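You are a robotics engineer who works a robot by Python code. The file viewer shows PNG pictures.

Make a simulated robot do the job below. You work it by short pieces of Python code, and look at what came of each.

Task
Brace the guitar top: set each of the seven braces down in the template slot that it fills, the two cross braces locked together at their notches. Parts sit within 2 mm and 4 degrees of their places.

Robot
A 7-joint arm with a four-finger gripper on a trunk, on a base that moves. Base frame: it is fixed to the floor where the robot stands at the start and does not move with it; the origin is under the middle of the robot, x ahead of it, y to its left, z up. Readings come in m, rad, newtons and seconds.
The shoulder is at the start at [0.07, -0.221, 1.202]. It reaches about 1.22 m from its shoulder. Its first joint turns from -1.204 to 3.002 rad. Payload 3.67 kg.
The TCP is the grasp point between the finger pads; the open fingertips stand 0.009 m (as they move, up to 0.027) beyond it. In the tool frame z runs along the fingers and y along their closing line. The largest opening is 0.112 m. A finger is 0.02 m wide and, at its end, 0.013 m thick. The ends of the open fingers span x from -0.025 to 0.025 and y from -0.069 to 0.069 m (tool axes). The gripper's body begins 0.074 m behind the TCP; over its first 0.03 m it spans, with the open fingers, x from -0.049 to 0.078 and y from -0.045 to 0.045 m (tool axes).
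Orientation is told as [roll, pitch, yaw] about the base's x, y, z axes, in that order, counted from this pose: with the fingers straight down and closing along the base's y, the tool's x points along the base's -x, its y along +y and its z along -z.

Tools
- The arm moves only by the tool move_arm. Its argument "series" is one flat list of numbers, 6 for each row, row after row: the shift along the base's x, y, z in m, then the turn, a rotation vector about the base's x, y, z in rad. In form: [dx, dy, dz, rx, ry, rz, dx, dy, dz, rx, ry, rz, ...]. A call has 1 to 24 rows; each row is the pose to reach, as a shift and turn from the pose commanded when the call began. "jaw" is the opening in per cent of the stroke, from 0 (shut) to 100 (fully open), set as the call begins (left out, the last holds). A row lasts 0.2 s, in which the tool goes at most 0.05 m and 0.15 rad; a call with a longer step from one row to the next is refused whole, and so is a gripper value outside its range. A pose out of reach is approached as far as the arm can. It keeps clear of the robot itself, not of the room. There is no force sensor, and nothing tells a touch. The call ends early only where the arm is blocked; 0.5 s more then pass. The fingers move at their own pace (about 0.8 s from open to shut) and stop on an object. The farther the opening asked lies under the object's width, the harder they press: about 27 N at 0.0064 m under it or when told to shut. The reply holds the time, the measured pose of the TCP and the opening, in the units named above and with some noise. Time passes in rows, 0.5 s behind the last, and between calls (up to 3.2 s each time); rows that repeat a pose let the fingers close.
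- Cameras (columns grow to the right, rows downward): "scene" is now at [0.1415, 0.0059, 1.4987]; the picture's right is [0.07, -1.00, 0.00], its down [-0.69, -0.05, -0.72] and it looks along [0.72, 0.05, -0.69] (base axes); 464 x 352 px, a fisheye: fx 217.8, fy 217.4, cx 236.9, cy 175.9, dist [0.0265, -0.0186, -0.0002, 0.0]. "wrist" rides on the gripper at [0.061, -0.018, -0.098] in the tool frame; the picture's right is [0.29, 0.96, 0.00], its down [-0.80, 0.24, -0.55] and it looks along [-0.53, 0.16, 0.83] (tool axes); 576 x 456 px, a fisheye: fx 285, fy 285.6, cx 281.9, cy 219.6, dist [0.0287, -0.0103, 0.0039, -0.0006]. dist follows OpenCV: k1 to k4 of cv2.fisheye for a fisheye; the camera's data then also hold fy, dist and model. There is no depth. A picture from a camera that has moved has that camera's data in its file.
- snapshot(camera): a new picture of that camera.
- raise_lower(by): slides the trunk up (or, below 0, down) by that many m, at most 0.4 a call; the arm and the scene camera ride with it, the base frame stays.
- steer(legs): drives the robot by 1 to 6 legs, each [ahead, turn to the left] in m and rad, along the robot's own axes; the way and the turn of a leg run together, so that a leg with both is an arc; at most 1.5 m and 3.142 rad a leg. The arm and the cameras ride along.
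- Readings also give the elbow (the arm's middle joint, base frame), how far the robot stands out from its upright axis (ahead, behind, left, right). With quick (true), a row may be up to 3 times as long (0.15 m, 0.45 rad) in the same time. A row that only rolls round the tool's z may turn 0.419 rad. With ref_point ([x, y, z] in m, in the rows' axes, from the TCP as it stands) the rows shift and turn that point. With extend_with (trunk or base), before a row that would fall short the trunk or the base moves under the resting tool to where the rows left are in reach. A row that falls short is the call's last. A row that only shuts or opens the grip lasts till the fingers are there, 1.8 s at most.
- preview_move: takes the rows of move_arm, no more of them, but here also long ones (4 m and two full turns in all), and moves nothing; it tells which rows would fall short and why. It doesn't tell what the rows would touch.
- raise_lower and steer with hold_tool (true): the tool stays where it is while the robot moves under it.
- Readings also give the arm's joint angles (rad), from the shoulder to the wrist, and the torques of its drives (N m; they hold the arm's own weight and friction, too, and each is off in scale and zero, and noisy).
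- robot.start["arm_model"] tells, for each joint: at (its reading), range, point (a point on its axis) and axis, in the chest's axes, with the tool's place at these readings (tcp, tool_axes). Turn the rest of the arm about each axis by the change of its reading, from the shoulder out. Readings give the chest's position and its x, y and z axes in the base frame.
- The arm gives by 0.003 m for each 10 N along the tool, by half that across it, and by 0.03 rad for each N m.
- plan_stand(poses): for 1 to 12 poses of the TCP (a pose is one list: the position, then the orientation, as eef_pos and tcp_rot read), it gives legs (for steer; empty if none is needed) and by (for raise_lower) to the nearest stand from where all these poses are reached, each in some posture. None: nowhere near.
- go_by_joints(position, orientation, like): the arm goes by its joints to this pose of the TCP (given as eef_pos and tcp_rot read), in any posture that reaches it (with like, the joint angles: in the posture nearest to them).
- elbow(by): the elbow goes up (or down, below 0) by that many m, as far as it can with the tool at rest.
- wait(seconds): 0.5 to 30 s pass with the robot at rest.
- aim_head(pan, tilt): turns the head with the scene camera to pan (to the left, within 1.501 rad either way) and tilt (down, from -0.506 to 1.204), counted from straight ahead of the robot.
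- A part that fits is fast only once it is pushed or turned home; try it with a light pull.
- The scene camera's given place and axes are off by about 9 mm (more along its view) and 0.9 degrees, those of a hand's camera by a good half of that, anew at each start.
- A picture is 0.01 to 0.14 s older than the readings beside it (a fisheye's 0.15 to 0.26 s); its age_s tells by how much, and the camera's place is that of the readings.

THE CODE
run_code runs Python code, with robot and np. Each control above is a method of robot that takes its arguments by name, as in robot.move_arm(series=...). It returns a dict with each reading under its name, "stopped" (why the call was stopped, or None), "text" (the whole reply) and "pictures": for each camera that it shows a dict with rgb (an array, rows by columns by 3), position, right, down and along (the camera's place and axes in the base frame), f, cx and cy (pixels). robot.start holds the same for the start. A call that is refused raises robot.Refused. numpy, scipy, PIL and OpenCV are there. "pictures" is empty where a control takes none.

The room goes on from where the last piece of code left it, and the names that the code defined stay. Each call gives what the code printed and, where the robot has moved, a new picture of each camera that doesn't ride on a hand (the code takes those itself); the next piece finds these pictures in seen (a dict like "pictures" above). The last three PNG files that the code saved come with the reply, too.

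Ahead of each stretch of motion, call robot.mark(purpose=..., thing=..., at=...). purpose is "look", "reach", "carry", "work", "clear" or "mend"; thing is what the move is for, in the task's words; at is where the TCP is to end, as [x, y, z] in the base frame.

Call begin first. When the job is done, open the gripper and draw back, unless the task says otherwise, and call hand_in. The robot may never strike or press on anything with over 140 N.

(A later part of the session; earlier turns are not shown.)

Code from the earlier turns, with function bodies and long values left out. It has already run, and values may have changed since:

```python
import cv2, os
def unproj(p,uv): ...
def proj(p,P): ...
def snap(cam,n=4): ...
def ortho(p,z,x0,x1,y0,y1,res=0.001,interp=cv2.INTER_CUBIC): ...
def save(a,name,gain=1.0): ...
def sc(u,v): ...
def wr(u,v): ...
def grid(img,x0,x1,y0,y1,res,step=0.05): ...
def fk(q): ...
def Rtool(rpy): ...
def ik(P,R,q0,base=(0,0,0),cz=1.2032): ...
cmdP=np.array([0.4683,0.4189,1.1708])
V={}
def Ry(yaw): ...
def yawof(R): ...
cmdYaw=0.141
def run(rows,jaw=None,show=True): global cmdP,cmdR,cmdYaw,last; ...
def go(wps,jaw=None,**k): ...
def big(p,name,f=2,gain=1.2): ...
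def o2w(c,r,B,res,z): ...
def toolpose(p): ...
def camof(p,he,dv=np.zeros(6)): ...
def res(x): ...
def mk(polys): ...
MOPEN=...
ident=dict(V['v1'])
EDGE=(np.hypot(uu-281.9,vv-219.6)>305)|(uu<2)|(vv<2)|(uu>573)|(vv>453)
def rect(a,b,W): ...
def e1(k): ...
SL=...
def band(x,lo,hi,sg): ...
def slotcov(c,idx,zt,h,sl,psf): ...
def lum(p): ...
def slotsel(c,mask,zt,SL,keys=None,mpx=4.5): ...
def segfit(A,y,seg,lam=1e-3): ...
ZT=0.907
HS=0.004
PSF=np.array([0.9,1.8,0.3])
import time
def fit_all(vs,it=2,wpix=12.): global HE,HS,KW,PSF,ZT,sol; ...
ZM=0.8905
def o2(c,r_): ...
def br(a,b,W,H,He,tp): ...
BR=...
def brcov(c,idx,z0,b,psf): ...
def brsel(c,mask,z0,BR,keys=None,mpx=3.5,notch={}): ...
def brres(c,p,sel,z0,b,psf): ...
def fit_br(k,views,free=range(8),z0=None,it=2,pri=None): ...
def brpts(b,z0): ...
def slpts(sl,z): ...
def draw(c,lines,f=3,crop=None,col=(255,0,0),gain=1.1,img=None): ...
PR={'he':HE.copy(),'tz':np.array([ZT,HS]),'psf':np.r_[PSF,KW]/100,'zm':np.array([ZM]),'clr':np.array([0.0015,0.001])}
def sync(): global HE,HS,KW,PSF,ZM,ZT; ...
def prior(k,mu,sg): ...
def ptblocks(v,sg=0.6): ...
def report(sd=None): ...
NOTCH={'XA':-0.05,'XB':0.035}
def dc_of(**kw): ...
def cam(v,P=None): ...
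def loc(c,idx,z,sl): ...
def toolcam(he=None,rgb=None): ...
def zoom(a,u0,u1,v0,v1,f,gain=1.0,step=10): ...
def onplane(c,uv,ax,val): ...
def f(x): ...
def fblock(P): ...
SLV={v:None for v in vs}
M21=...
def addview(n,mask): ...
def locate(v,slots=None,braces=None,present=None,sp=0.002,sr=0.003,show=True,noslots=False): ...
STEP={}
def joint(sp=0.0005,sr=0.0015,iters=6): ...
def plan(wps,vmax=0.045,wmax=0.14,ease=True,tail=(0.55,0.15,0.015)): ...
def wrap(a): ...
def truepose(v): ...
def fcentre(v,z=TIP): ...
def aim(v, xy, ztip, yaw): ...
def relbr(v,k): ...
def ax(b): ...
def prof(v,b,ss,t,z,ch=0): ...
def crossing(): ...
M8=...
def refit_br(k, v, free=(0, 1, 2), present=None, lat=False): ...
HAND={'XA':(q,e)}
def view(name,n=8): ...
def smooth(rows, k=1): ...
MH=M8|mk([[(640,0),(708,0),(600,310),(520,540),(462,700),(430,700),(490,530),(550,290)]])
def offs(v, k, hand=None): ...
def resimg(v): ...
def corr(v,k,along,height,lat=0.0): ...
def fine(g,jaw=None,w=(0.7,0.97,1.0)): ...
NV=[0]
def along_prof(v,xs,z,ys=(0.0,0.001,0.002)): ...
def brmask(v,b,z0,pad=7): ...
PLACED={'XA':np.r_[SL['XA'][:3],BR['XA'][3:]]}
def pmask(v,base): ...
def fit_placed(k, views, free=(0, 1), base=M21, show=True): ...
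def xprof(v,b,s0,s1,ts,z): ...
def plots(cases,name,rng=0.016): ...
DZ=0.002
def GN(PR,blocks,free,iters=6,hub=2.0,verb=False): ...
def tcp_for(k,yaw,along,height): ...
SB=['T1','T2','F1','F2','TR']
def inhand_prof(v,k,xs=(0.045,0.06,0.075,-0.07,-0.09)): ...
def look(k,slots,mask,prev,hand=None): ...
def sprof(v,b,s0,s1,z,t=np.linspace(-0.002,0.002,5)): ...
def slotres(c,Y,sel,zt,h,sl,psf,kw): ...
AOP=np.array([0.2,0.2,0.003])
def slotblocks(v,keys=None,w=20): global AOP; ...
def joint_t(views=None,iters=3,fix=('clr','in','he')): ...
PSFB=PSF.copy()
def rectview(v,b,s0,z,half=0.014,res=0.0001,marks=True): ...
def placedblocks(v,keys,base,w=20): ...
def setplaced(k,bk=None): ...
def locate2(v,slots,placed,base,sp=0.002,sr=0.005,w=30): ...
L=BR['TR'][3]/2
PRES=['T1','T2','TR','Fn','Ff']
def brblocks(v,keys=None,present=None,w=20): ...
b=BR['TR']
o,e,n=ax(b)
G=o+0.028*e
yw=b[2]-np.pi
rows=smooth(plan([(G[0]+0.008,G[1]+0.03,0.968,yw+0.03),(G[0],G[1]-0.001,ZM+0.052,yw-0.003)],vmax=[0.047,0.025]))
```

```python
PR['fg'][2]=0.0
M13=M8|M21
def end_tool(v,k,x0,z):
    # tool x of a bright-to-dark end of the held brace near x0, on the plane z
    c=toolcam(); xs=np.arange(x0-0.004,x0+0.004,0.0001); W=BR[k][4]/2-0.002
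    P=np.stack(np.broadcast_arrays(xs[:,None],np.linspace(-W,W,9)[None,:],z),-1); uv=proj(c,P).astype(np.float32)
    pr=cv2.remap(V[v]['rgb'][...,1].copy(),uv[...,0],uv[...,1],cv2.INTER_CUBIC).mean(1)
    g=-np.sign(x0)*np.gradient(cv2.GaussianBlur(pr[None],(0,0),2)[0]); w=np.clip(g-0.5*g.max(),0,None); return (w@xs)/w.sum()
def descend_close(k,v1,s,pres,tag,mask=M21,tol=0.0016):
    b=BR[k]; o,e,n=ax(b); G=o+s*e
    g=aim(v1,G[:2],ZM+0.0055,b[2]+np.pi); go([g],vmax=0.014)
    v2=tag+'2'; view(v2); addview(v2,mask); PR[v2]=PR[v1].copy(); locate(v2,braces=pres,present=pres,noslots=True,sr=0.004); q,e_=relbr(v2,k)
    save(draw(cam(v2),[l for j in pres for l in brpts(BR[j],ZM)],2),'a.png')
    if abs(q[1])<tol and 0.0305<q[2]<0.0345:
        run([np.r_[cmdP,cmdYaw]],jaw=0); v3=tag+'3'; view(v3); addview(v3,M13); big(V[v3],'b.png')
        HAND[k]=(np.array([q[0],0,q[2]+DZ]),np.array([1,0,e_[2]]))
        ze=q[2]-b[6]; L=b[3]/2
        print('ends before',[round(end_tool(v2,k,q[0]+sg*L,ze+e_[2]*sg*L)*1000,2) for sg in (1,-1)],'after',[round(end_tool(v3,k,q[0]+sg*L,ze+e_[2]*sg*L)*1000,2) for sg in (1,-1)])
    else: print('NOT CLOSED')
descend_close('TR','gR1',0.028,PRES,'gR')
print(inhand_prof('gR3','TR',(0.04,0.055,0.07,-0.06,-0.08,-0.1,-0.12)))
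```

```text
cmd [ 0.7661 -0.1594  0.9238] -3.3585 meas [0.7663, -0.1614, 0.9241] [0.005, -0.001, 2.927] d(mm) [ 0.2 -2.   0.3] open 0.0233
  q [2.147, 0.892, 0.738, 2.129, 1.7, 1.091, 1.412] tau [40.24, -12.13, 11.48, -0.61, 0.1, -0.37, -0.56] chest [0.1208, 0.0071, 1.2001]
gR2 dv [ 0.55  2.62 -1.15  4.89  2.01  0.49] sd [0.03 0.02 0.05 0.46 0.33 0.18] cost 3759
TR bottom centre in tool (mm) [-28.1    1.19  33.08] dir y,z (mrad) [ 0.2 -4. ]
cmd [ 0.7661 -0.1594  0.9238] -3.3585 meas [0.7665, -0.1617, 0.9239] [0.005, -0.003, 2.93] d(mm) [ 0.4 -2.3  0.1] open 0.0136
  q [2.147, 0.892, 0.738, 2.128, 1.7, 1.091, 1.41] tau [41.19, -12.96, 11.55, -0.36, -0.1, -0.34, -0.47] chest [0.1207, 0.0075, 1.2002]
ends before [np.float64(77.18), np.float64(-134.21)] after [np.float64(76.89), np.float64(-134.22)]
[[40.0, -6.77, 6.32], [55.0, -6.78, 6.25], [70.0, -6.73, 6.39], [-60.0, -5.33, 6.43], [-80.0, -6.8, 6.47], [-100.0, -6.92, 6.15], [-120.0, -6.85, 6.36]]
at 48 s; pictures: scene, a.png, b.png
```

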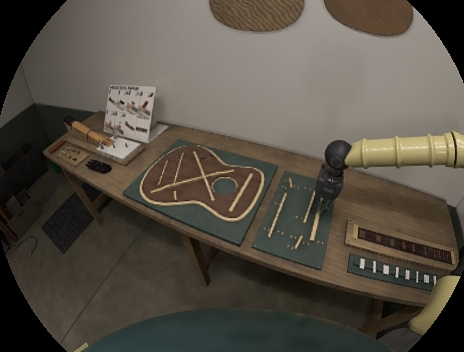

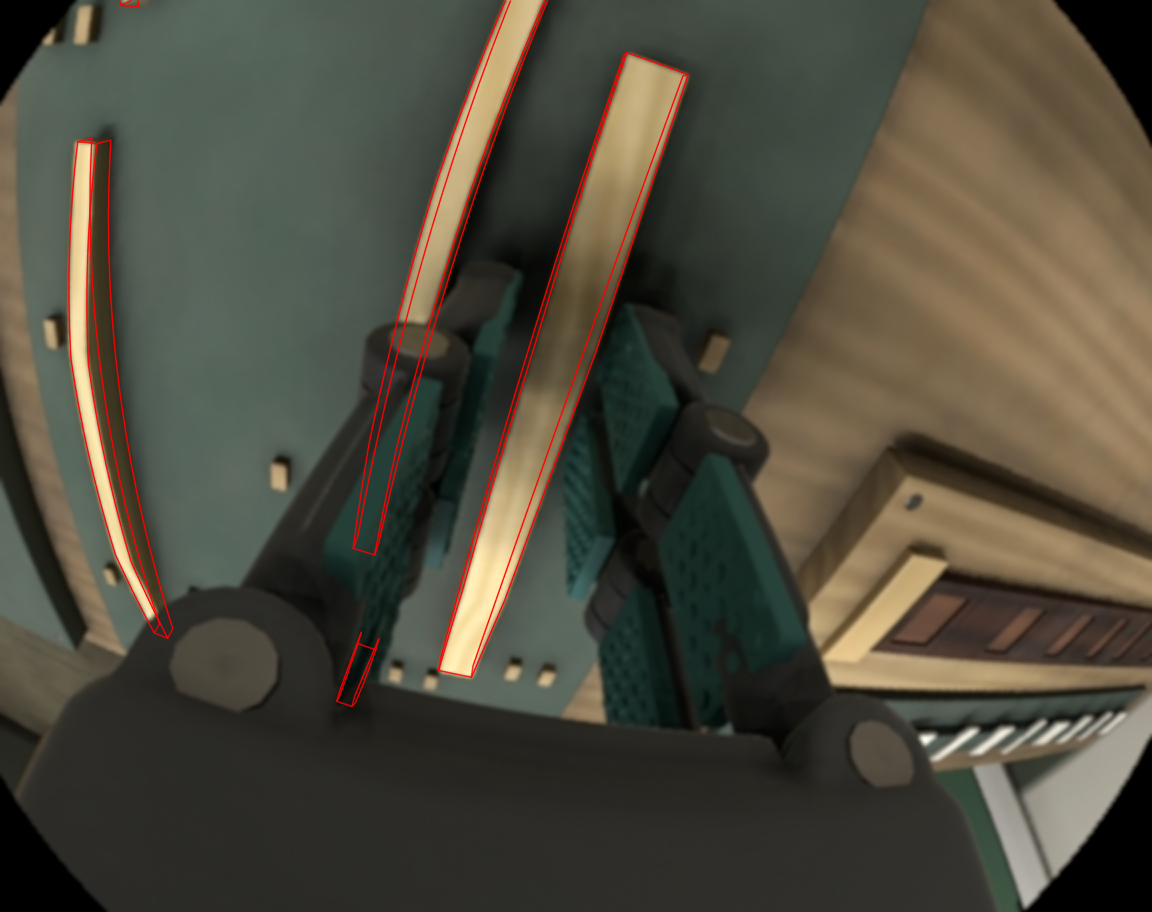

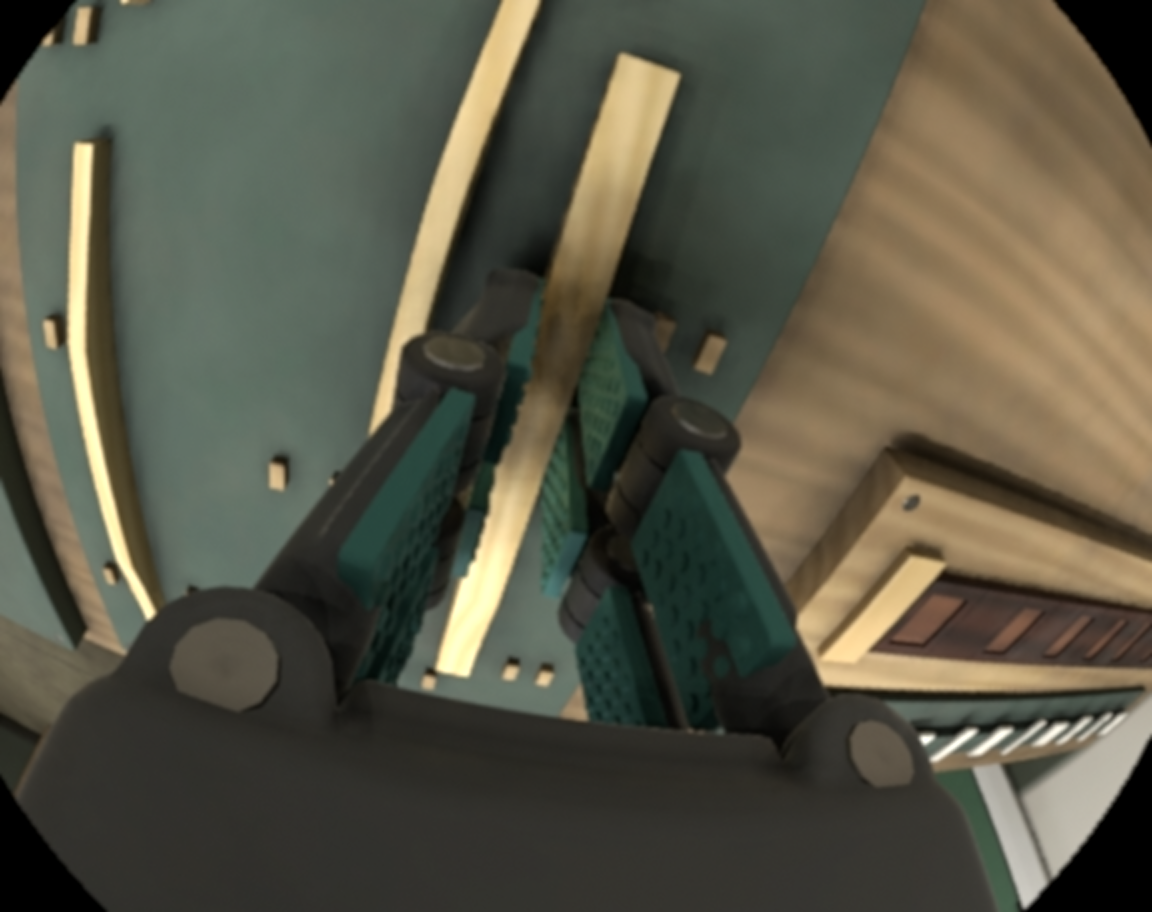

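```python
HAND['TR']=(np.array([-0.0284,-0.00023,0.0350]),np.array([1,0.0,-0.003]))
yw=SL['TR'][2]-np.pi; T=tcp_for('TR',yw,-0.0003,0.0085)+[0.0005,-0.001,0]
robot.mark(purpose='carry',thing='wide brace',at=[float(T[0]),float(T[1]),float(T[2]-0.0085)])
rows=smooth(plan([(cmdP[0],cmdP[1],0.948,cmdYaw),(cmdP[0]+0.008,cmdP[1]+0.035,0.966,cmdYaw),(T[0]-0.003,T[1]-0.012,0.966,yw),(T[0],T[1],T[2]+0.012,yw),(*T,yw)],vmax=[0.022,0.04,0.046,0.02,0.012]))
print(len(rows)); r=run(rows)
MHR=M13|mk([[(612,45),(688,68),(612,310),(540,500),(472,682),(432,676),(490,460),(545,280)]])
view('hR'); addview('hR',MHR); PR['hR'][:3]=[-0.0005,0.001,0]
locate2('hR',['F1','F2'],['XA','XB'],MHR); offs('hR','TR')
im=draw(cam('hR'),[l for k in SL for l in slpts(SL[k],ZT)],2,col=(0,255,255)); save(draw(cam('hR'),[l for k in PLACED for l in brpts(PR['p'+k],ZT)],2,img=im),'a.png'); big(V['hR'],'b.png')
```

```text
12
cmd [0.8326 0.1203 0.9433] -3.3611 meas [0.8343, 0.1196, 0.9435] [-0.002, -0.002, 2.92] d(mm) [ 1.7 -0.7  0.2] open 0.0136
  q [1.991, 0.356, 0.955, 1.765, 1.916, 1.072, 1.559] tau [54.05, -0.42, 13.11, -3.27, -0.03, -0.43, -0.51] chest [0.1206, 0.008, 1.2001]
hR dv [-1.53  1.5   2.93 -9.14 -0.94 -0.8 ] sd [0.11 0.13 0.18 0.82 1.16 0.75] cost 367
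TR along 0.42 lat -0.23 above floor 11.59 mm; yaw -2.9 pitch 3.9 roll -6.7 mrad
at 51 s; pictures: scene, a.png, b.png
```

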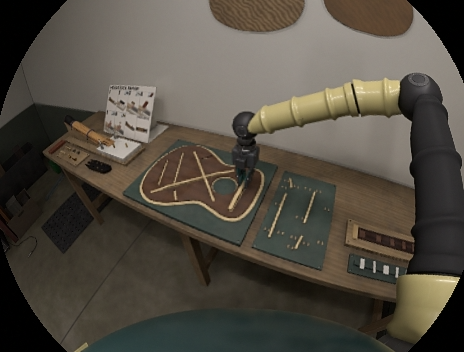

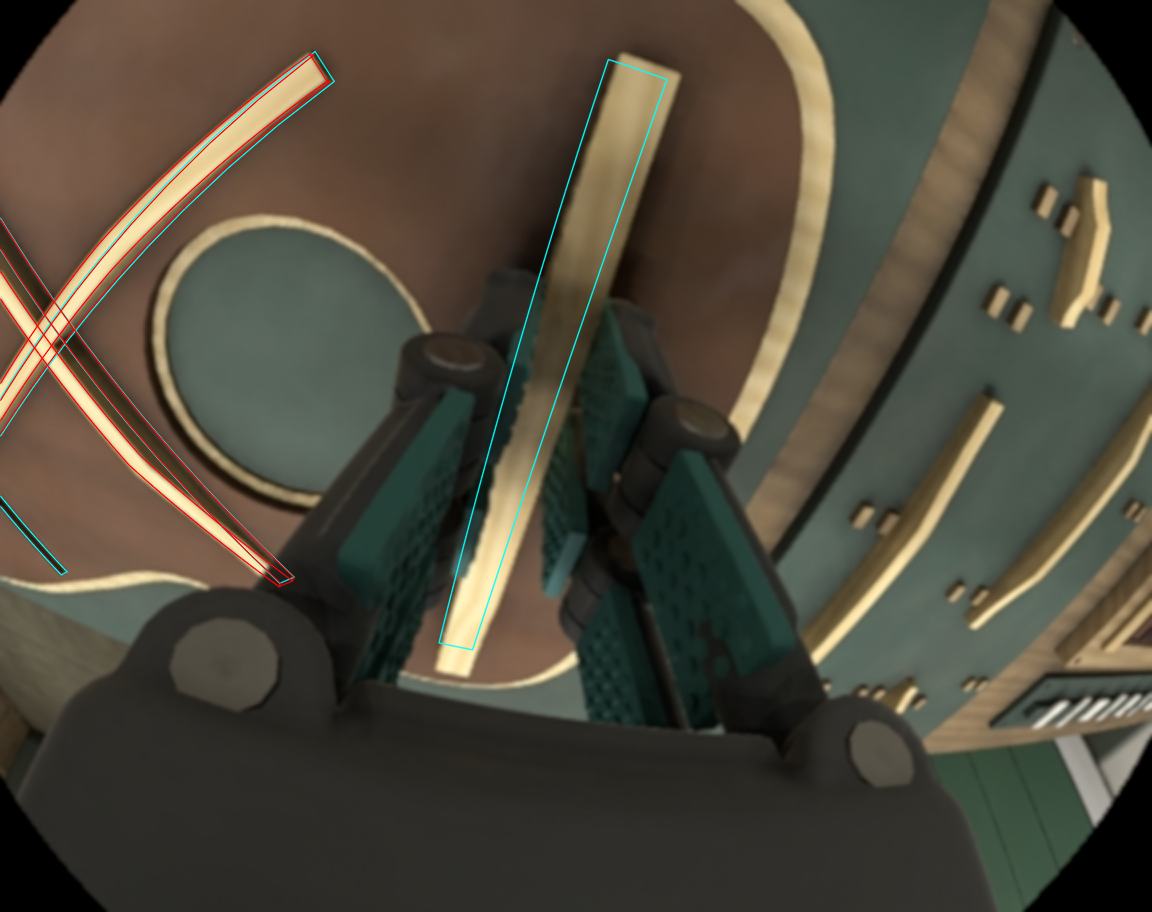

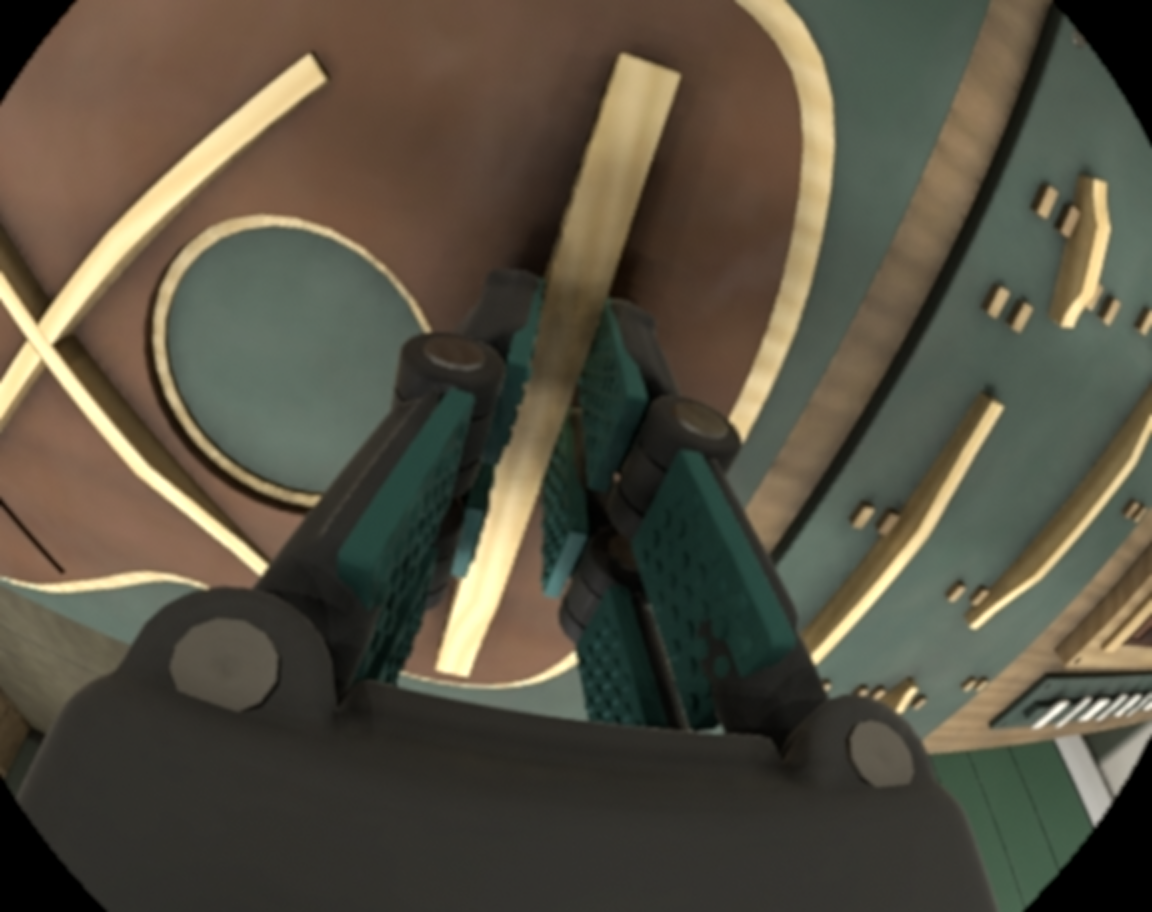

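```python
from scipy.ndimage import median_filter, gaussian_filter1d
GC=np.array([0.83,0.33]); NK=100
def bsp(th,NK=NK):
    u=(th%(2*np.pi))/(2*np.pi)*NK; i=np.floor(u).astype(int); f=u-i
    w=np.stack([(1-f)**3,3*f**3-6*f**2+4,-3*f**3+3*f**2+3*f+1,f**3],1)/6
    return (i[:,None]+np.arange(-1,3))%NK,w
def rof(cf,th): i,w=bsp(th); return (cf[i]*w).sum(1)
def samp(v,P):
    uv=proj(cam(v),P).astype(np.float32); im=cv2.remap(V[v]['rgb'],uv[...,0],uv[...,1],cv2.INTER_CUBIC)
    bad=cv2.remap((V[v]['mask']|EDGE).astype(np.uint8),uv[...,0],uv[...,1],cv2.INTER_NEAREST,borderValue=1)>0
    return im,bad,uv
th=np.arange(NK)/NK*2*np.pi; rr=np.arange(0.08,0.30,0.0005); est=[]
for v in ('v1','v2','v3','c1','c2','hB','h1'):
    P=np.stack([GC[0]+np.cos(th)[:,None]*rr,GC[1]+np.sin(th)[:,None]*rr,np.full((NK,len(rr)),ZT)],-1)
    im,bad,_=samp(v,P); brown=(im[...,0]>1.25*im[...,1])&(im[...,0]>60)&~bad; green=(im[...,1]>im[...,0]*1.05)&~bad
    r_=np.full(NK,np.nan)
    for i in range(NK):
        g=np.where(green[i]&(rr>0.11))[0]
        g=[j for j in g if np.hypot(*(P[i,j,:2]-[0.816,0.195]))>0.056]
        if not g: continue
        bb=np.where(brown[i,:g[0]])[0]
        if len(bb) and g[0]-bb[-1]<50 and not bad[i,bb[-1]:g[0]].any(): r_[i]=rr[bb[-1]]+0.0005
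    est.append(r_)
import warnings; warnings.simplefilter('ignore')
r0=np.nanmedian(est,0); ok=~np.isnan(r0); print(ok.sum()); r0=np.interp(th,th[ok],r0[ok],period=2*np.pi)
PR['c1r']=r0.copy(); PR['c2r']=r0+0.011; PR['hole']=np.array([0.816,0.195,0.05,0.046])
def curve(P,name,th):
    if name in('c1r','c2r'): r=rof(P[name],th); c=GC
    else: c=P['hole'][:2]; r=np.full(len(th),P['hole'][2 if name=='h1' else 3])
    z=P['tz'][0]-(P['tz'][1] if name in('c2r','h2') else 0)
    return np.stack([c[0]+r*np.cos(th),c[1]+r*np.sin(th),np.full(len(th),z)],1)
T_=np.linspace(0,2*np.pi,200)
save(np.vstack([np.hstack([draw(cam(v),[curve(PR,k,T_) for k in('c1r','c2r','h1','h2')],1.5)[:540] for v in vv_]) for vv_ in (('v1','v2'),('c2','hR'))]),'a.png')
```

```text
98
at 51 s; pictures: a.png
```

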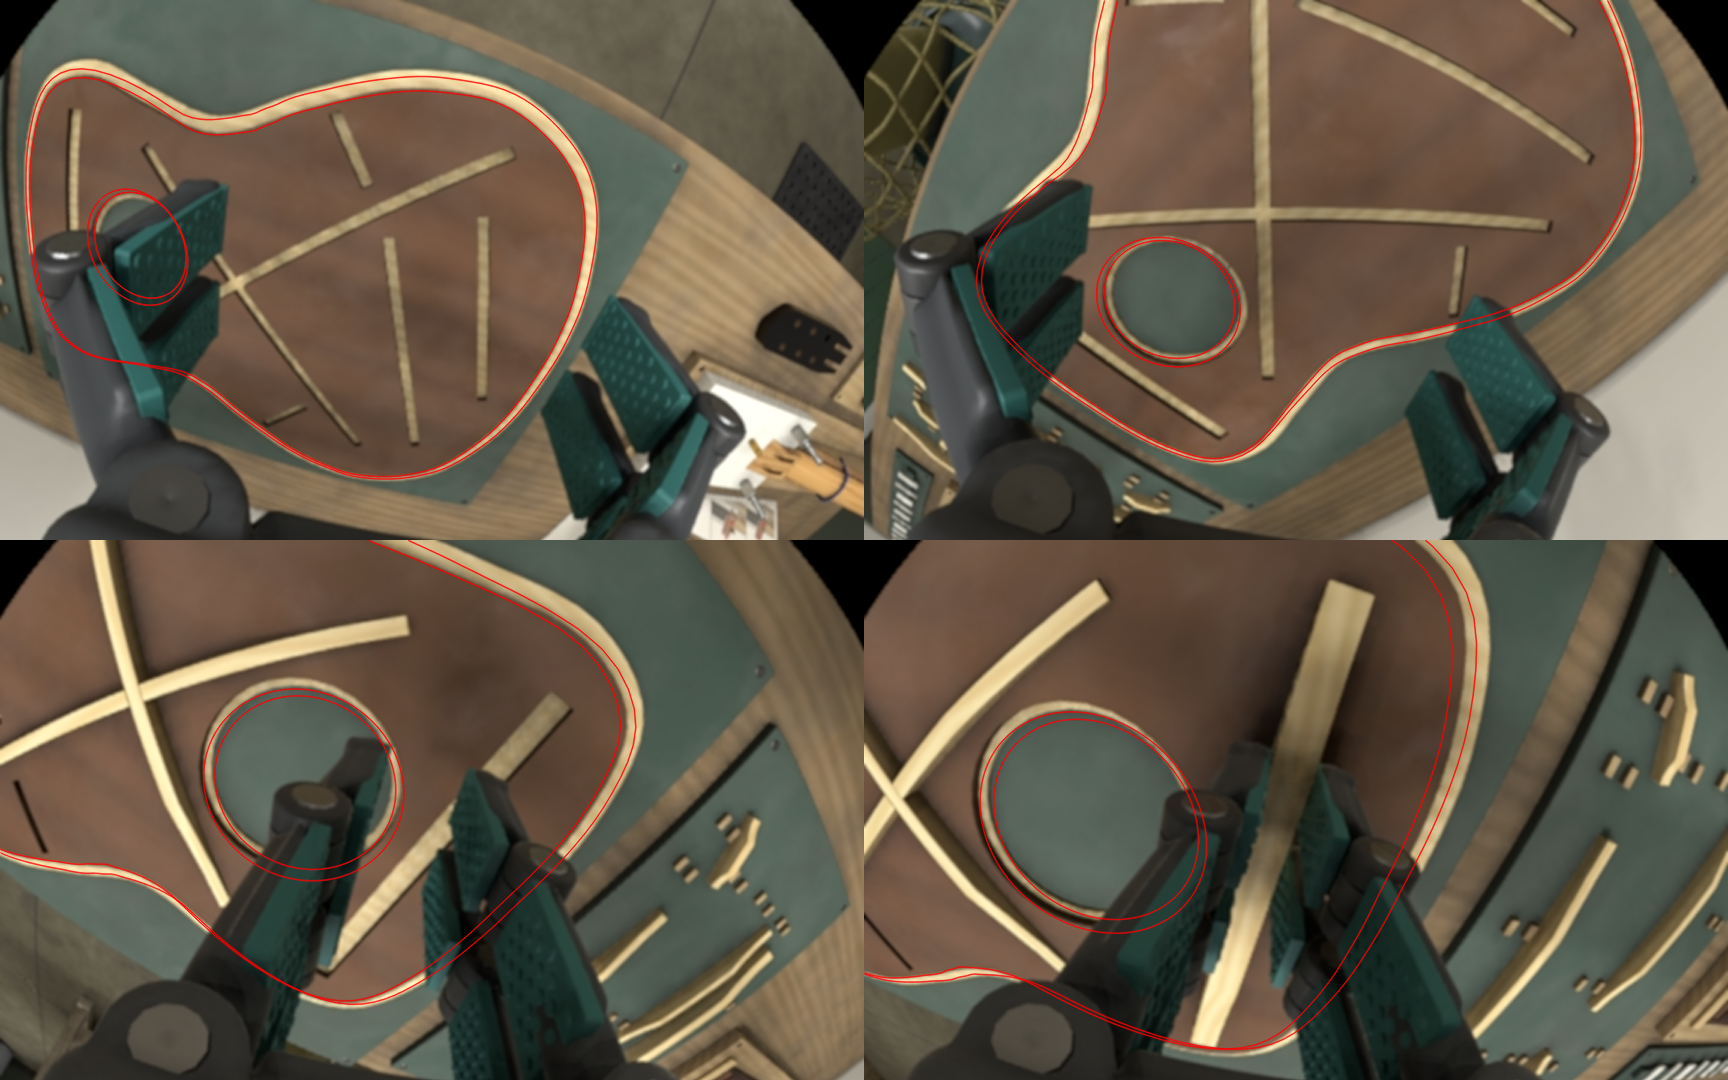

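```python
PR['c1r']=r0+0.002; PR['c2r']=r0+0.015; PR['hole']=np.array([0.8215,0.1955,0.0505,0.046])
def edges(v,rng=6.):
    out={}; c=cam(v); Y=V[v]['Y'].astype(np.float32); bad=(V[v]['mask']|EDGE).astype(np.uint8)
    for name,other,sgn,N in (('c1r','c2r',1,520),('c2r','c1r',-1,520),('h1','h2',-1,130),('h2','h1',1,130)):
        th=np.arange(N)/N*2*np.pi; P=curve(PR,name,th); Tn=curve(PR,name,th+1e-3)-P; Tn/=np.linalg.norm(Tn,axis=1)[:,None]
        Nn=np.stack([Tn[:,1],-Tn[:,0],0*Tn[:,0]],1)  # outward
        uv=proj(c,P); tu=proj(c,P+Tn*1e-4)-uv; tl=np.linalg.norm(tu,axis=1); tu/=tl[:,None]; nu=np.stack([tu[:,1],-tu[:,0]],1)
        du=proj(c,P+Nn*1e-4)-uv; ppm=(du*nu).sum(1); nu*=np.sign(ppm)[:,None]; ppm=np.abs(ppm)/1e-4
        wid=np.abs(((proj(c,curve(PR,other,th))-uv)*nu).sum(1))
        k=((P-c['position'])*Nn).sum(1)/(c['position'][2]-P[:,2])
        occl=k*(1 if name[0]=='c' else -1)>-0.03
        ts=np.arange(-rng-2,rng+2.01,0.25); Q=(uv[:,None]+ts[None,:,None]*nu[:,None]).astype(np.float32)
        pr=cv2.remap(Y,Q[...,0],Q[...,1],cv2.INTER_CUBIC); bd=cv2.remap(bad,Q[...,0],Q[...,1],cv2.INTER_NEAREST,borderValue=1).any(1)
        g=sgn*np.gradient(gaussian_filter1d(pr,1.5,axis=1),axis=1)*4; gi=g*(np.abs(ts)<=rng); i=gi.argmax(1); gm=gi.max(1)
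        w=np.clip(g-0.55*gm[:,None],0,None)*(np.abs(ts[None]-ts[i][:,None])<2.2); t=(w@ts)/np.maximum(w.sum(1),1e-9)
        ok=~bd&(gm>13)&(wid>3.5)&occl&((P-c['position'])@c['along']>0)&(np.abs(t)<rng-0.3)&(ppm>450)
        if ok.sum()>5: out[name]=((uv+t[:,None]*nu)[ok],ppm[ok],np.abs((Nn[:,:2]*np.stack([np.cos(th),np.sin(th)],1)).sum(1))[ok],np.minimum(1,np.sqrt(tl[ok]/1e-4*0.0027/4)))
    return out
def edgeblocks(v,rng=4.,sg=0.3):
    out=[]
    for name,(uv,ppm,cs,wt) in edges(v,rng).items():
        D=unproj(ident,uv)
        def f(P,name=name,D=D,ppm=ppm,cs=cs,wt=wt):
            c=cam(v,P); Dw=D@np.stack([c['right'],c['down'],c['along']],0); z=P['tz'][0]-(P['tz'][1] if name in('c2r','h2') else 0)
            X=c['position'][:2]+Dw[:,:2]*((z-c['position'][2])/Dw[:,2])[:,None]
            if name[0]=='c': X=X-GC; r=rof(P[name],np.arctan2(X[:,1],X[:,0]))
            else: X=X-P['hole'][:2]; r=P['hole'][2 if name=='h1' else 3]
            return (np.hypot(X[:,0],X[:,1])-r)*cs*ppm*wt/sg
        out.append((f,[v,'tz',name if name[0]=='c' else 'hole'],True))
    return out
def smoothprior(k): return (lambda P:(np.roll(P[k],2)-4*np.roll(P[k],1)+6*P[k]-4*np.roll(P[k],-1)+np.roll(P[k],-2))/0.01,[k],False)
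EV=['v1','v2','v3','h1','c1','hB','w4','w8','c2']
for rng in (8,6,4):
    bl=[smoothprior('c1r'),smoothprior('c2r'),prior('c1r',PR['c1r'],0.02),prior('c2r',PR['c2r'],0.02)]
    for v in EV: bl+=edgeblocks(v,rng)
    c,sd=GN(PR,bl,['c1r','c2r','hole'],iters=6); print(c,PR['hole'])
for v in EV+['hR']: print(v,[(b[1][2],len(b[0](PR)),round(float(np.sqrt(np.median(b[0](PR)**2))*0.3),2)) for b in edgeblocks(v)])
def drawe(v,f=1.5):
    im=draw(cam(v),[curve(PR,k,np.linspace(0,2*np.pi,120)) for k in('c1r','c2r','h1','h2')],f)
    for k,(uv,*_) in edges(v,4).items():
        for u in uv: cv2.circle(im,tuple(np.round((u+.5)*f-.5).astype(int).tolist()),1,(0,255,255),-1)
    return im
save(np.vstack([np.hstack([drawe(v)[:540] for v in vv_]) for vv_ in (('v1','v2'),('c2','hR'))]),'a.png')
```

```text
2612.6830431875796 [0.82006066 0.19797341 0.04979132 0.04566409]
2501.593096680482 [0.82007173 0.19800102 0.04982356 0.04566316]
2556.4582127623526 [0.82007984 0.19801311 0.04982911 0.04566005]
v1 [('c1r', 236, 0.08), ('c2r', 198, 0.1)]
v2 [('c1r', 221, 0.15), ('c2r', 213, 0.21), ('hole', 11, 0.09), ('hole', 12, 0.3)]
v3 [('c1r', 118, 0.21), ('c2r', 129, 0.14), ('hole', 29, 0.18), ('hole', 34, 0.13)]
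h1 [('c1r', 64, 0.11), ('c2r', 63, 0.11), ('hole', 7, 0.22)]
c1 [('c1r', 122, 0.27), ('c2r', 122, 0.17), ('hole', 12, 0.3), ('hole', 13, 0.12)]
hB [('c1r', 94, 0.17), ('c2r', 91, 0.15)]
w4 [('c1r', 60, 0.08), ('c2r', 58, 0.17), ('hole', 7, 0.11)]
w8 [('c1r', 90, 0.16), ('c2r', 87, 0.08)]
c2 [('c1r', 157, 0.28), ('c2r', 145, 0.37), ('hole', 34, 0.18), ('hole', 30, 0.13)]
hR [('c1r', 80, 0.39), ('c2r', 56, 0.57), ('hole', 30, 0.12), ('hole', 31, 0.21)]
at 51 s; pictures: a.png
```

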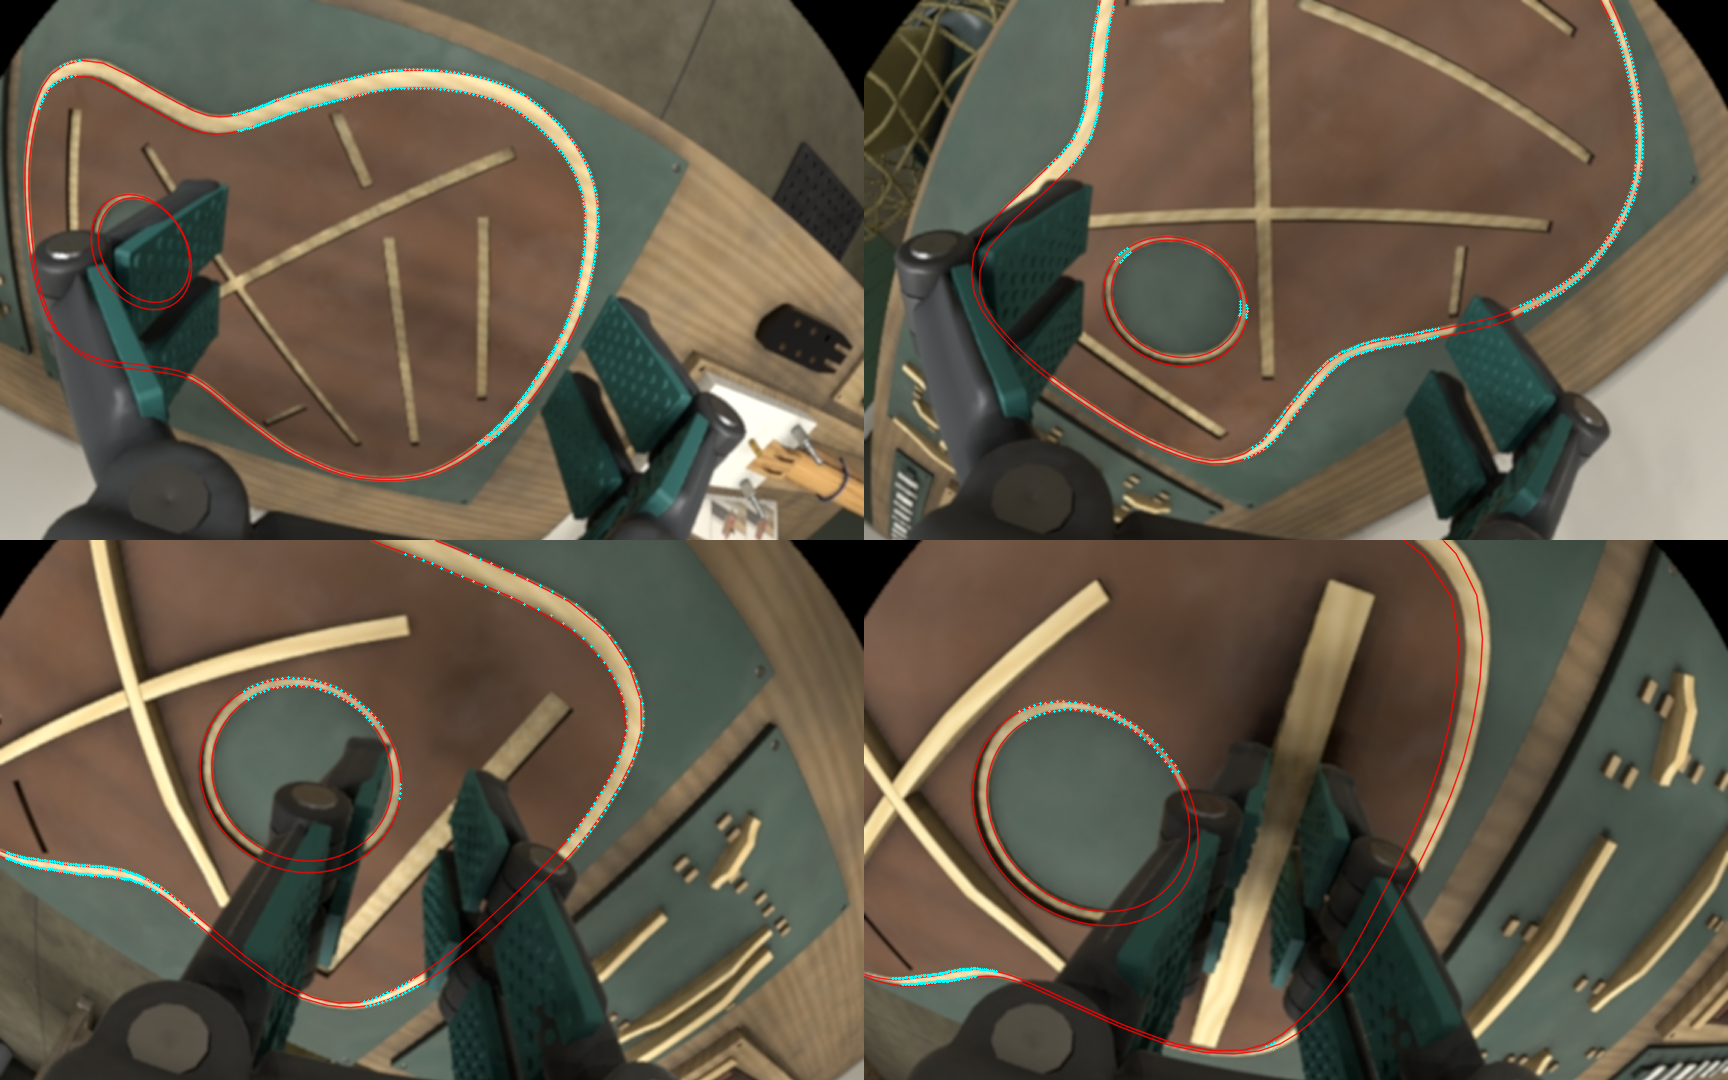

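```python
def locate3(v,slots,placed,base,sp=0.002,sr=0.005,w=40,rngs=(9,4,4),show=True):
    for rng in rngs:
        V[v]['mask']=pmask(v,base)
        bl=[prior(v,np.zeros(6),[sp]*3+[sr]*3)]+(slotblocks(v,slots) if slots else [])+placedblocks(v,placed,base,w)+edgeblocks(v,rng)
        c,sd=GN(PR,bl,[v],iters=8); sync()
    if show: print(v,'dv',np.round(PR[v]*1000,2),'sd',np.round(sd[v]*1000,2),'cost',round(c),'edges',[(len(b[0](PR)),round(float(np.sqrt(np.median(b[0](PR)**2))*0.3),2)) for b in edgeblocks(v)])
PLV={'c1':(['XA'],M21),'hB':(['XA'],MH),'w8':(['XA'],MH),'c2':(['XA','XB'],M21),'hR':(['XA','XB'],MHR)}
SLV['hR']=['F1']
locate3('hR',['F1'],['XA','XB'],MHR); offs('hR','TR')
PP0={}
def joint_t(iters=3):
    global PLACED
    bl=[smoothprior('c1r'),smoothprior('c2r'),prior('c1r',PR['c1r'],0.02),prior('c2r',PR['c2r'],0.02)]
    keep=PLACED
    for v in SLV:
        if v in ('v4','g1c'): continue
        if SLV[v] is None or len(SLV[v]): bl+=slotblocks(v,SLV[v])
        bl+=edgeblocks(v)
        if v in PLV:
            PLACED={k:keep[k] for k in PLV[v][0]}; bl+=placedblocks(v,PLV[v][0],PLV[v][1],40); PLACED=keep
        if v in STEP: bl+=[((lambda P,v=v:(P[v]+100*P['lag'+v][0]*STEP[v])/np.array([.001]*3+[.003,.003,.003])),[v],False)]
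        else: bl+=[prior(v,np.zeros(6),[.001]*3+[.003]*3)]
    for k in SL: bl.append(prior('s'+k,SL[k],[.002,.002,.01,.002,.002]))
    for k in PLACED:
        PP0.setdefault(k,PR['p'+k].copy()); bl.append(prior('p'+k,PP0[k],[.0005,.0005,.003,.001,.0005,.001,.001,.002]))
    bl+=[prior('tz',PR['tz'],[.0003,.001])]
    c,sd=GN(PR,bl,[k for k in PR if k not in ('clr','in','he','psf','ao') and any(k in b[1] for b in bl)],iters=iters); sync()
    print('cost',c,'ZT',np.round(PR['tz'],5))
    for k in SL: print(' slot',k,np.round(SL[k][:2],4),round(np.rad2deg(SL[k][2]),2),np.round(SL[k][3:]*1000,2))
    for k in PLACED:
        b=PR['p'+k]; o,e,n=ax(SL[k]); print(' placed',k,'along %.2f lat %.2f yaw %.1f'%((b[:2]-o[:2])@e[:2]*1e3,(b[:2]-o[:2])@n[:2]*1e3,(b[2]-SL[k][2])*1e3),np.round(b[3:]*1000,2))
t=time.time(); joint_t(4); joint_t(3); print(time.time()-t)
for v in SLV: print(v,np.round(PR[v]*1000,1))
offs('hR','TR'); L=SL['TR'][3]/2
save(np.vstack([np.hstack([rectview(v,SL['TR'],-L,ZT) for v in ('c1','h1','v1','v3','c2')]),np.hstack([rectview(v,SL['TR'],L,ZT) for v in ('c1','hB','v2','v3','c2')])]),'a.png')
save(drawe('hR',2),'b.png')
```

```text
hR dv [-1.24  2.39  0.66 -1.58  3.36  4.77] sd [0.04 0.04 0.04 0.52 0.68 0.37] cost 515 edges [(110, 0.09), (90, 0.14), (29, 0.25), (31, 0.14)]
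TR along 0.30 lat 0.77 above floor 9.49 mm; yaw 2.6 pitch -1.9 roll -0.3 mrad
cost 11516.594451010313 ZT [0.90606 0.00497]
 slot XA [0.8144 0.3229] -57.64 [344.09   9.22]
 slot XB [0.8668 0.3007] 32.46 [314.27   9.01]
 slot T1 [0.8911 0.417 ] 11.91 [205.41   7.96]
 slot T2 [0.8467 0.4727] 11.23 [162.15   7.81]
 slot F1 [0.7341 0.3671] 27.53 [53.33  7.94]
 slot F2 [0.9702 0.3144] -52.76 [53.78  7.74]
 slot TR [0.8051 0.1277] -12.67 [209.64  14.16]
 placed XA along -1.11 lat -0.40 yaw -0.6 [344.21   8.28  12.7    3.1   77.96]
 placed XB along 0.26 lat 0.03 yaw -2.0 [316.21   8.68  12.34   1.41  72.62]
cost 11487.794258087146 ZT [0.90685 0.00496]
 slot XA [0.8145 0.3229] -57.63 [343.18   9.19]
 slot XB [0.8666 0.3007] 32.47 [313.38   8.98]
 slot T1 [0.8909 0.4167] 11.92 [204.83   7.94]
 slot T2 [0.8466 0.4722] 11.24 [161.68   7.79]
 slot F1 [0.7343 0.3669] 27.54 [53.16  7.92]
 slot F2 [0.9698 0.3144] -52.76 [53.63  7.71]
 slot TR [0.8051 0.1282] -12.66 [209.06  14.11]
 placed XA along -1.26 lat -0.40 yaw -0.6 [343.67   8.25  12.17   2.64  78.09]
 placed XB along 0.40 lat -0.16 yaw -1.9 [316.17   8.64  11.97   1.04  72.73]
96.95638370513916
v1 [ 1.4 -0.3  0.5 -0.4  2.2  0.7]
v2 [-0.5 -0.5 -0.  -3.5 -3.8  5.7]
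v3 [0.2 1.7 1.7 1.2 0.3 3.3]
v4 [ 0.3 -0.5 -1.   8.4  1.5  0.2]
g1c [ 1.1  0.7 -0.7  3.5  1.3  0.1]
h1 [ 1.6  0.3  0.9 -3.8 -2.  -4.1]
c1 [-0.3  0.5  0.2 -4.3 -0.3  1.8]
hB [-1.  -0.3  2.  -0.9  0.2  1.2]
c2 [-0.5  2.5  1.1 -1.1  1.7  2.7]
w4 [-1.1 -0.3  1.4 -1.6 -2.1  5. ]
w8 [-1.2  0.8  0.8 -0.6 -1.1  3.1]
hR [-1.8  2.8  1.7 -2.4  4.4  2.5]
TR along -0.70 lat 0.48 above floor 8.52 mm; yaw 1.9 pitch -2.8 roll -1.3 mrad
at 51 s; pictures: a.png, b.png
```

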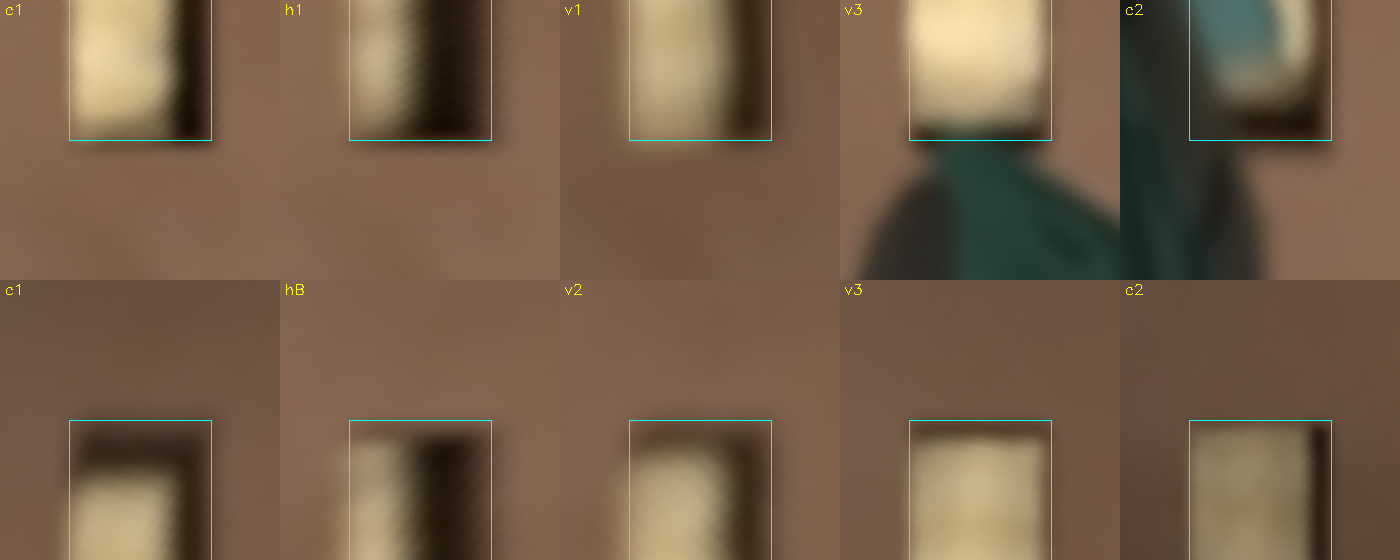

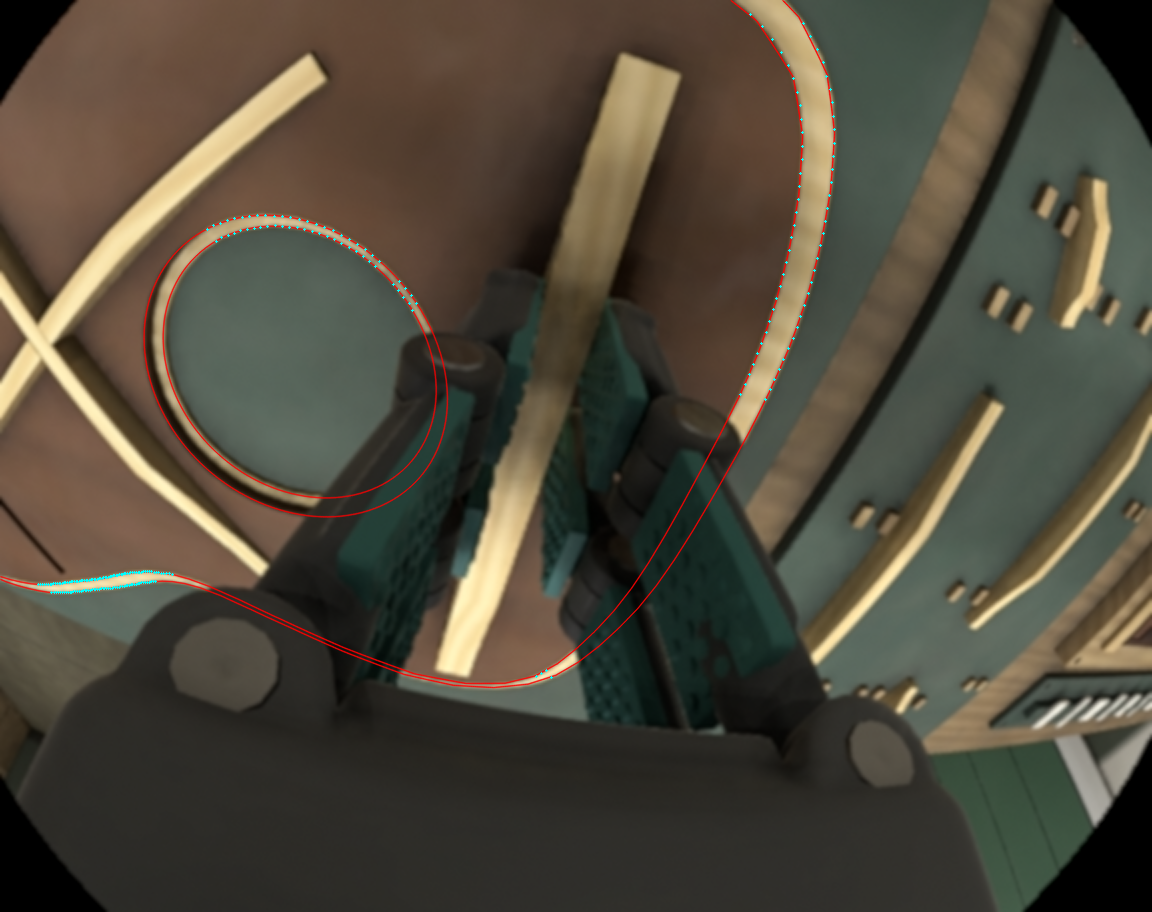

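```python
def rescale(s,views):
    C0=np.mean([cam(v)['position'] for v in views],0); global GC
    for v in views: PR[v]=PR[v].copy(); PR[v][:3]+=(cam(v)['position']-C0)*(s-1)
    for k in SL: b=PR['s'+k].copy(); b[:2]=C0[:2]+(b[:2]-C0[:2])*s; b[3:]*=s; PR['s'+k]=b
    for k in PLACED: b=PR['p'+k].copy(); b[:2]=C0[:2]+(b[:2]-C0[:2])*s; b[3:]*=s; PR['p'+k]=b
    GC=C0[:2]+(GC-C0[:2])*s; PR['c1r']=PR['c1r']*s; PR['c2r']=PR['c2r']*s
    h=PR['hole'].copy(); h[:2]=C0[:2]+(h[:2]-C0[:2])*s; h[2:]*=s; PR['hole']=h
    PR['tz']=np.array([C0[2]+(PR['tz'][0]-C0[2])*s,PR['tz'][1]*s]); sync()
TV=[v for v in SLV if v not in('v4','g1c')]
rescale(1.009,TV); print(PR['tz'])
ZT0=ZT
def joint_t(iters=3):
    global PLACED
    bl=[smoothprior('c1r'),smoothprior('c2r'),prior('c1r',PR['c1r'],0.02),prior('c2r',PR['c2r'],0.02)]
    keep=PLACED
    for v in SLV:
        if v in ('v4','g1c'): continue
        if SLV[v] is None or len(SLV[v]): bl+=slotblocks(v,SLV[v])
        bl+=edgeblocks(v)
        if v in PLV:
            PLACED={k:keep[k] for k in PLV[v][0]}; bl+=placedblocks(v,PLV[v][0],PLV[v][1],40); PLACED=keep
        if v in STEP: bl+=[((lambda P,v=v:(P[v]+100*P['lag'+v][0]*STEP[v])/np.array([.001]*3+[.003,.003,.003])),[v],False)]
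        else: bl+=[prior(v,np.zeros(6),[.001]*3+[.003]*3)]
    for k in SL: bl.append(prior('s'+k,SL[k],[.002,.002,.01,.002,.002]))
    for k in PLACED: bl.append(prior('p'+k,PR['p'+k],[.001,.001,.003,.001,.0005,.001,.001,.002]))
    bl+=[prior('tz',[ZT0,HS],[1e-6,.001]),(lambda P:np.array([(np.linalg.norm(P['sT2'][:2]-P['sTR'][:2])-D0)/1e-6]),['sT2','sTR'],False)]
    c,sd=GN(PR,bl,[k for k in PR if k not in ('clr','in','he','psf','ao') and any(k in b[1] for b in bl)],iters=iters); sync()
    print('cost',c,'ZT',np.round(PR['tz'],5))
    for k in SL: print(' slot',k,np.round(SL[k][:2],4),round(np.rad2deg(SL[k][2]),2),np.round(SL[k][3:]*1000,2))
    for k in PLACED:
        b=PR['p'+k]; o,e,n=ax(SL[k]); print(' placed',k,'along %.2f lat %.2f yaw %.1f'%((b[:2]-o[:2])@e[:2]*1e3,(b[:2]-o[:2])@n[:2]*1e3,(b[2]-SL[k][2])*1e3),np.round(b[3:]*1000,2))
D0=np.linalg.norm(SL['T2'][:2]-SL['TR'][:2])
joint_t(3)
for v in TV: print(v,np.round(PR[v]*1000,1))
offs('w4','XA');offs('w8','XB'); offs('hR','TR')
def slot_end(v,k,sg,show=True):
    # the slot's end at the template's top: strongest change of colour toward the template's brown
    b=SL[k]; o,e,n=ax(b); ss=sg*(b[3]/2+np.arange(-0.004,0.0051,0.0001)); W=b[4]/2-0.0015
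    P=o+ss[:,None,None]*e+np.linspace(-W,W,9)[None,:,None]*n+[0,0,ZT]; im=samp(v,P)[0]
    ref=im[-12:].mean(0); dist=np.linalg.norm(im-ref,axis=2).mean(1); c=cam(v)['position']; kk=((o+sg*b[3]/2*e-c)@e*sg)/(c[2]-ZT)
    g=-np.gradient(gaussian_filter1d(dist,2)); g[:20]=0; w=np.clip(g-0.5*g.max(),0,None); x=(w@(np.abs(ss)-b[3]/2))/w.sum()
    if show: print(v,k,sg,'end beyond model %.2f mm, k=%.2f'%(x*1e3,kk))
    return x
for v in ('c1','h1','v1','w4'): slot_end(v,'TR',-1)
for v in ('c1','hB','w8','v2','v3','c2'): slot_end(v,'TR',1)
```

```text
[0.90525397 0.00500478]
cost 11538.548479936104 ZT [0.90525 0.005  ]
 slot XA [0.8143 0.3231] -57.66 [346.15   9.28]
 slot XB [0.8669 0.3007] 32.45 [316.17   9.06]
 slot T1 [0.8914 0.4177] 11.89 [206.66   8.01]
 slot T2 [0.8467 0.4738] 11.21 [163.14   7.86]
 slot F1 [0.7334 0.3676] 27.51 [53.68  7.99]
 slot F2 [0.971  0.3144] -52.78 [54.11  7.78]
 slot TR [0.8048 0.1266] -12.67 [210.92  14.25]
 placed XA along -1.53 lat -0.40 yaw -0.6 [347.18   8.35  11.55   1.88  79.23]
 placed XB along 0.54 lat -0.43 yaw -2.1 [319.01   8.76  11.54   0.48  73.21]
v1 [ 0.1  0.7  1.3 -0.4  2.5  0.3]
v2 [-0.7  0.1  0.5 -3.5 -3.7  5.3]
v3 [0.  0.5 2.3 0.6 0.5 3. ]
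h1 [ 1.   1.   0.5 -3.8 -1.9 -4.5]
c1 [-1.1  0.3  0.2 -4.3 -0.1  1.4]
hB [-0.4  0.2  1.8 -0.8  0.1  0.9]
c2 [ 0.1  1.4  1.1 -1.4  2.1  2.3]
w4 [-1.7  0.3  1.  -1.6 -2.   4.6]
w8 [-0.5  1.2  0.3 -0.6 -1.2  2.8]
hR [-1.4  1.2  1.4 -2.3  4.3  2.1]
XA along 1.19 lat -0.39 above floor 1.91 mm; yaw -0.5 pitch 3.4 roll 1.8 mrad
XB along -0.38 lat 0.20 above floor 0.15 mm; yaw 2.1 pitch 1.7 roll -5.1 mrad
TR along 0.12 lat 0.63 above floor 9.79 mm; yaw 1.7 pitch -2.7 roll -1.2 mrad
c1 TR -1 end beyond model 0.63 mm, k=0.09
h1 TR -1 end beyond model 0.55 mm, k=0.12
v1 TR -1 end beyond model 0.13 mm, k=-0.27
w4 TR -1 end beyond model 0.42 mm, k=0.14
c1 TR 1 end beyond model -0.71 mm, k=1.13
hB TR 1 end beyond model -0.71 mm, k=0.31
w8 TR 1 end beyond model -0.82 mm, k=0.37
v2 TR 1 end beyond model -0.21 mm, k=0.63
v3 TR 1 end beyond model -0.93 mm, k=0.33
c2 TR 1 end beyond model -1.03 mm, k=0.06
at 51 s; pictures: none, as the robot has not moved
```

```python
def look3(k,slots,placed,base,prev):
    NV[0]+=1; v='w%d'%NV[0]; view(v); addview(v,base); PR[v]=PR[prev].copy(); locate3(v,slots,placed,base,rngs=(6,4)); f=offs(v,k)
    print('   ends lat',np.round((f[1]+np.array([-1,1])*f[3]*SL[k][3]/2)*1000,2),'ends height',np.round((f[2]+np.array([-1,1])*f[4]*SL[k][3]/2)*1000,2)); return v
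g=corr('hR','TR',-0.00055,0.0063)
fine(g,w=(0.8,1.0,1.0)); v=look3('TR',['F1'],['XA','XB'],MHR,'hR')
```

```text
TR along 0.12 lat 0.63 above floor 9.79 mm; yaw 1.7 pitch -2.7 roll -1.2 mrad
cmd [0.8318 0.1198 0.9398] -3.3627 meas [0.832, 0.119, 0.9409] [-0.002, -0.002, 2.92] d(mm) [ 0.2 -0.8  1.1] open 0.0136
  q [1.988, 0.358, 0.951, 1.766, 1.913, 1.068, 1.56] tau [52.62, -0.09, 12.43, -4.1, 0.15, -0.31, -0.71] chest [0.1205, 0.0078, 1.2001]
w9 dv [ 0.47  0.44  1.09 -2.19  4.48  1.91] sd [0.04 0.04 0.05 0.53 0.66 0.37] cost 262 edges [(108, 0.04), (91, 0.06), (22, 0.12), (24, 0.16)]
TR along -0.00 lat -0.80 above floor 6.91 mm; yaw 1.5 pitch -2.9 roll -1.1 mrad
   ends lat [-0.97 -0.64] ends height [7.21 6.6 ]
at 52 s; pictures: scene
```

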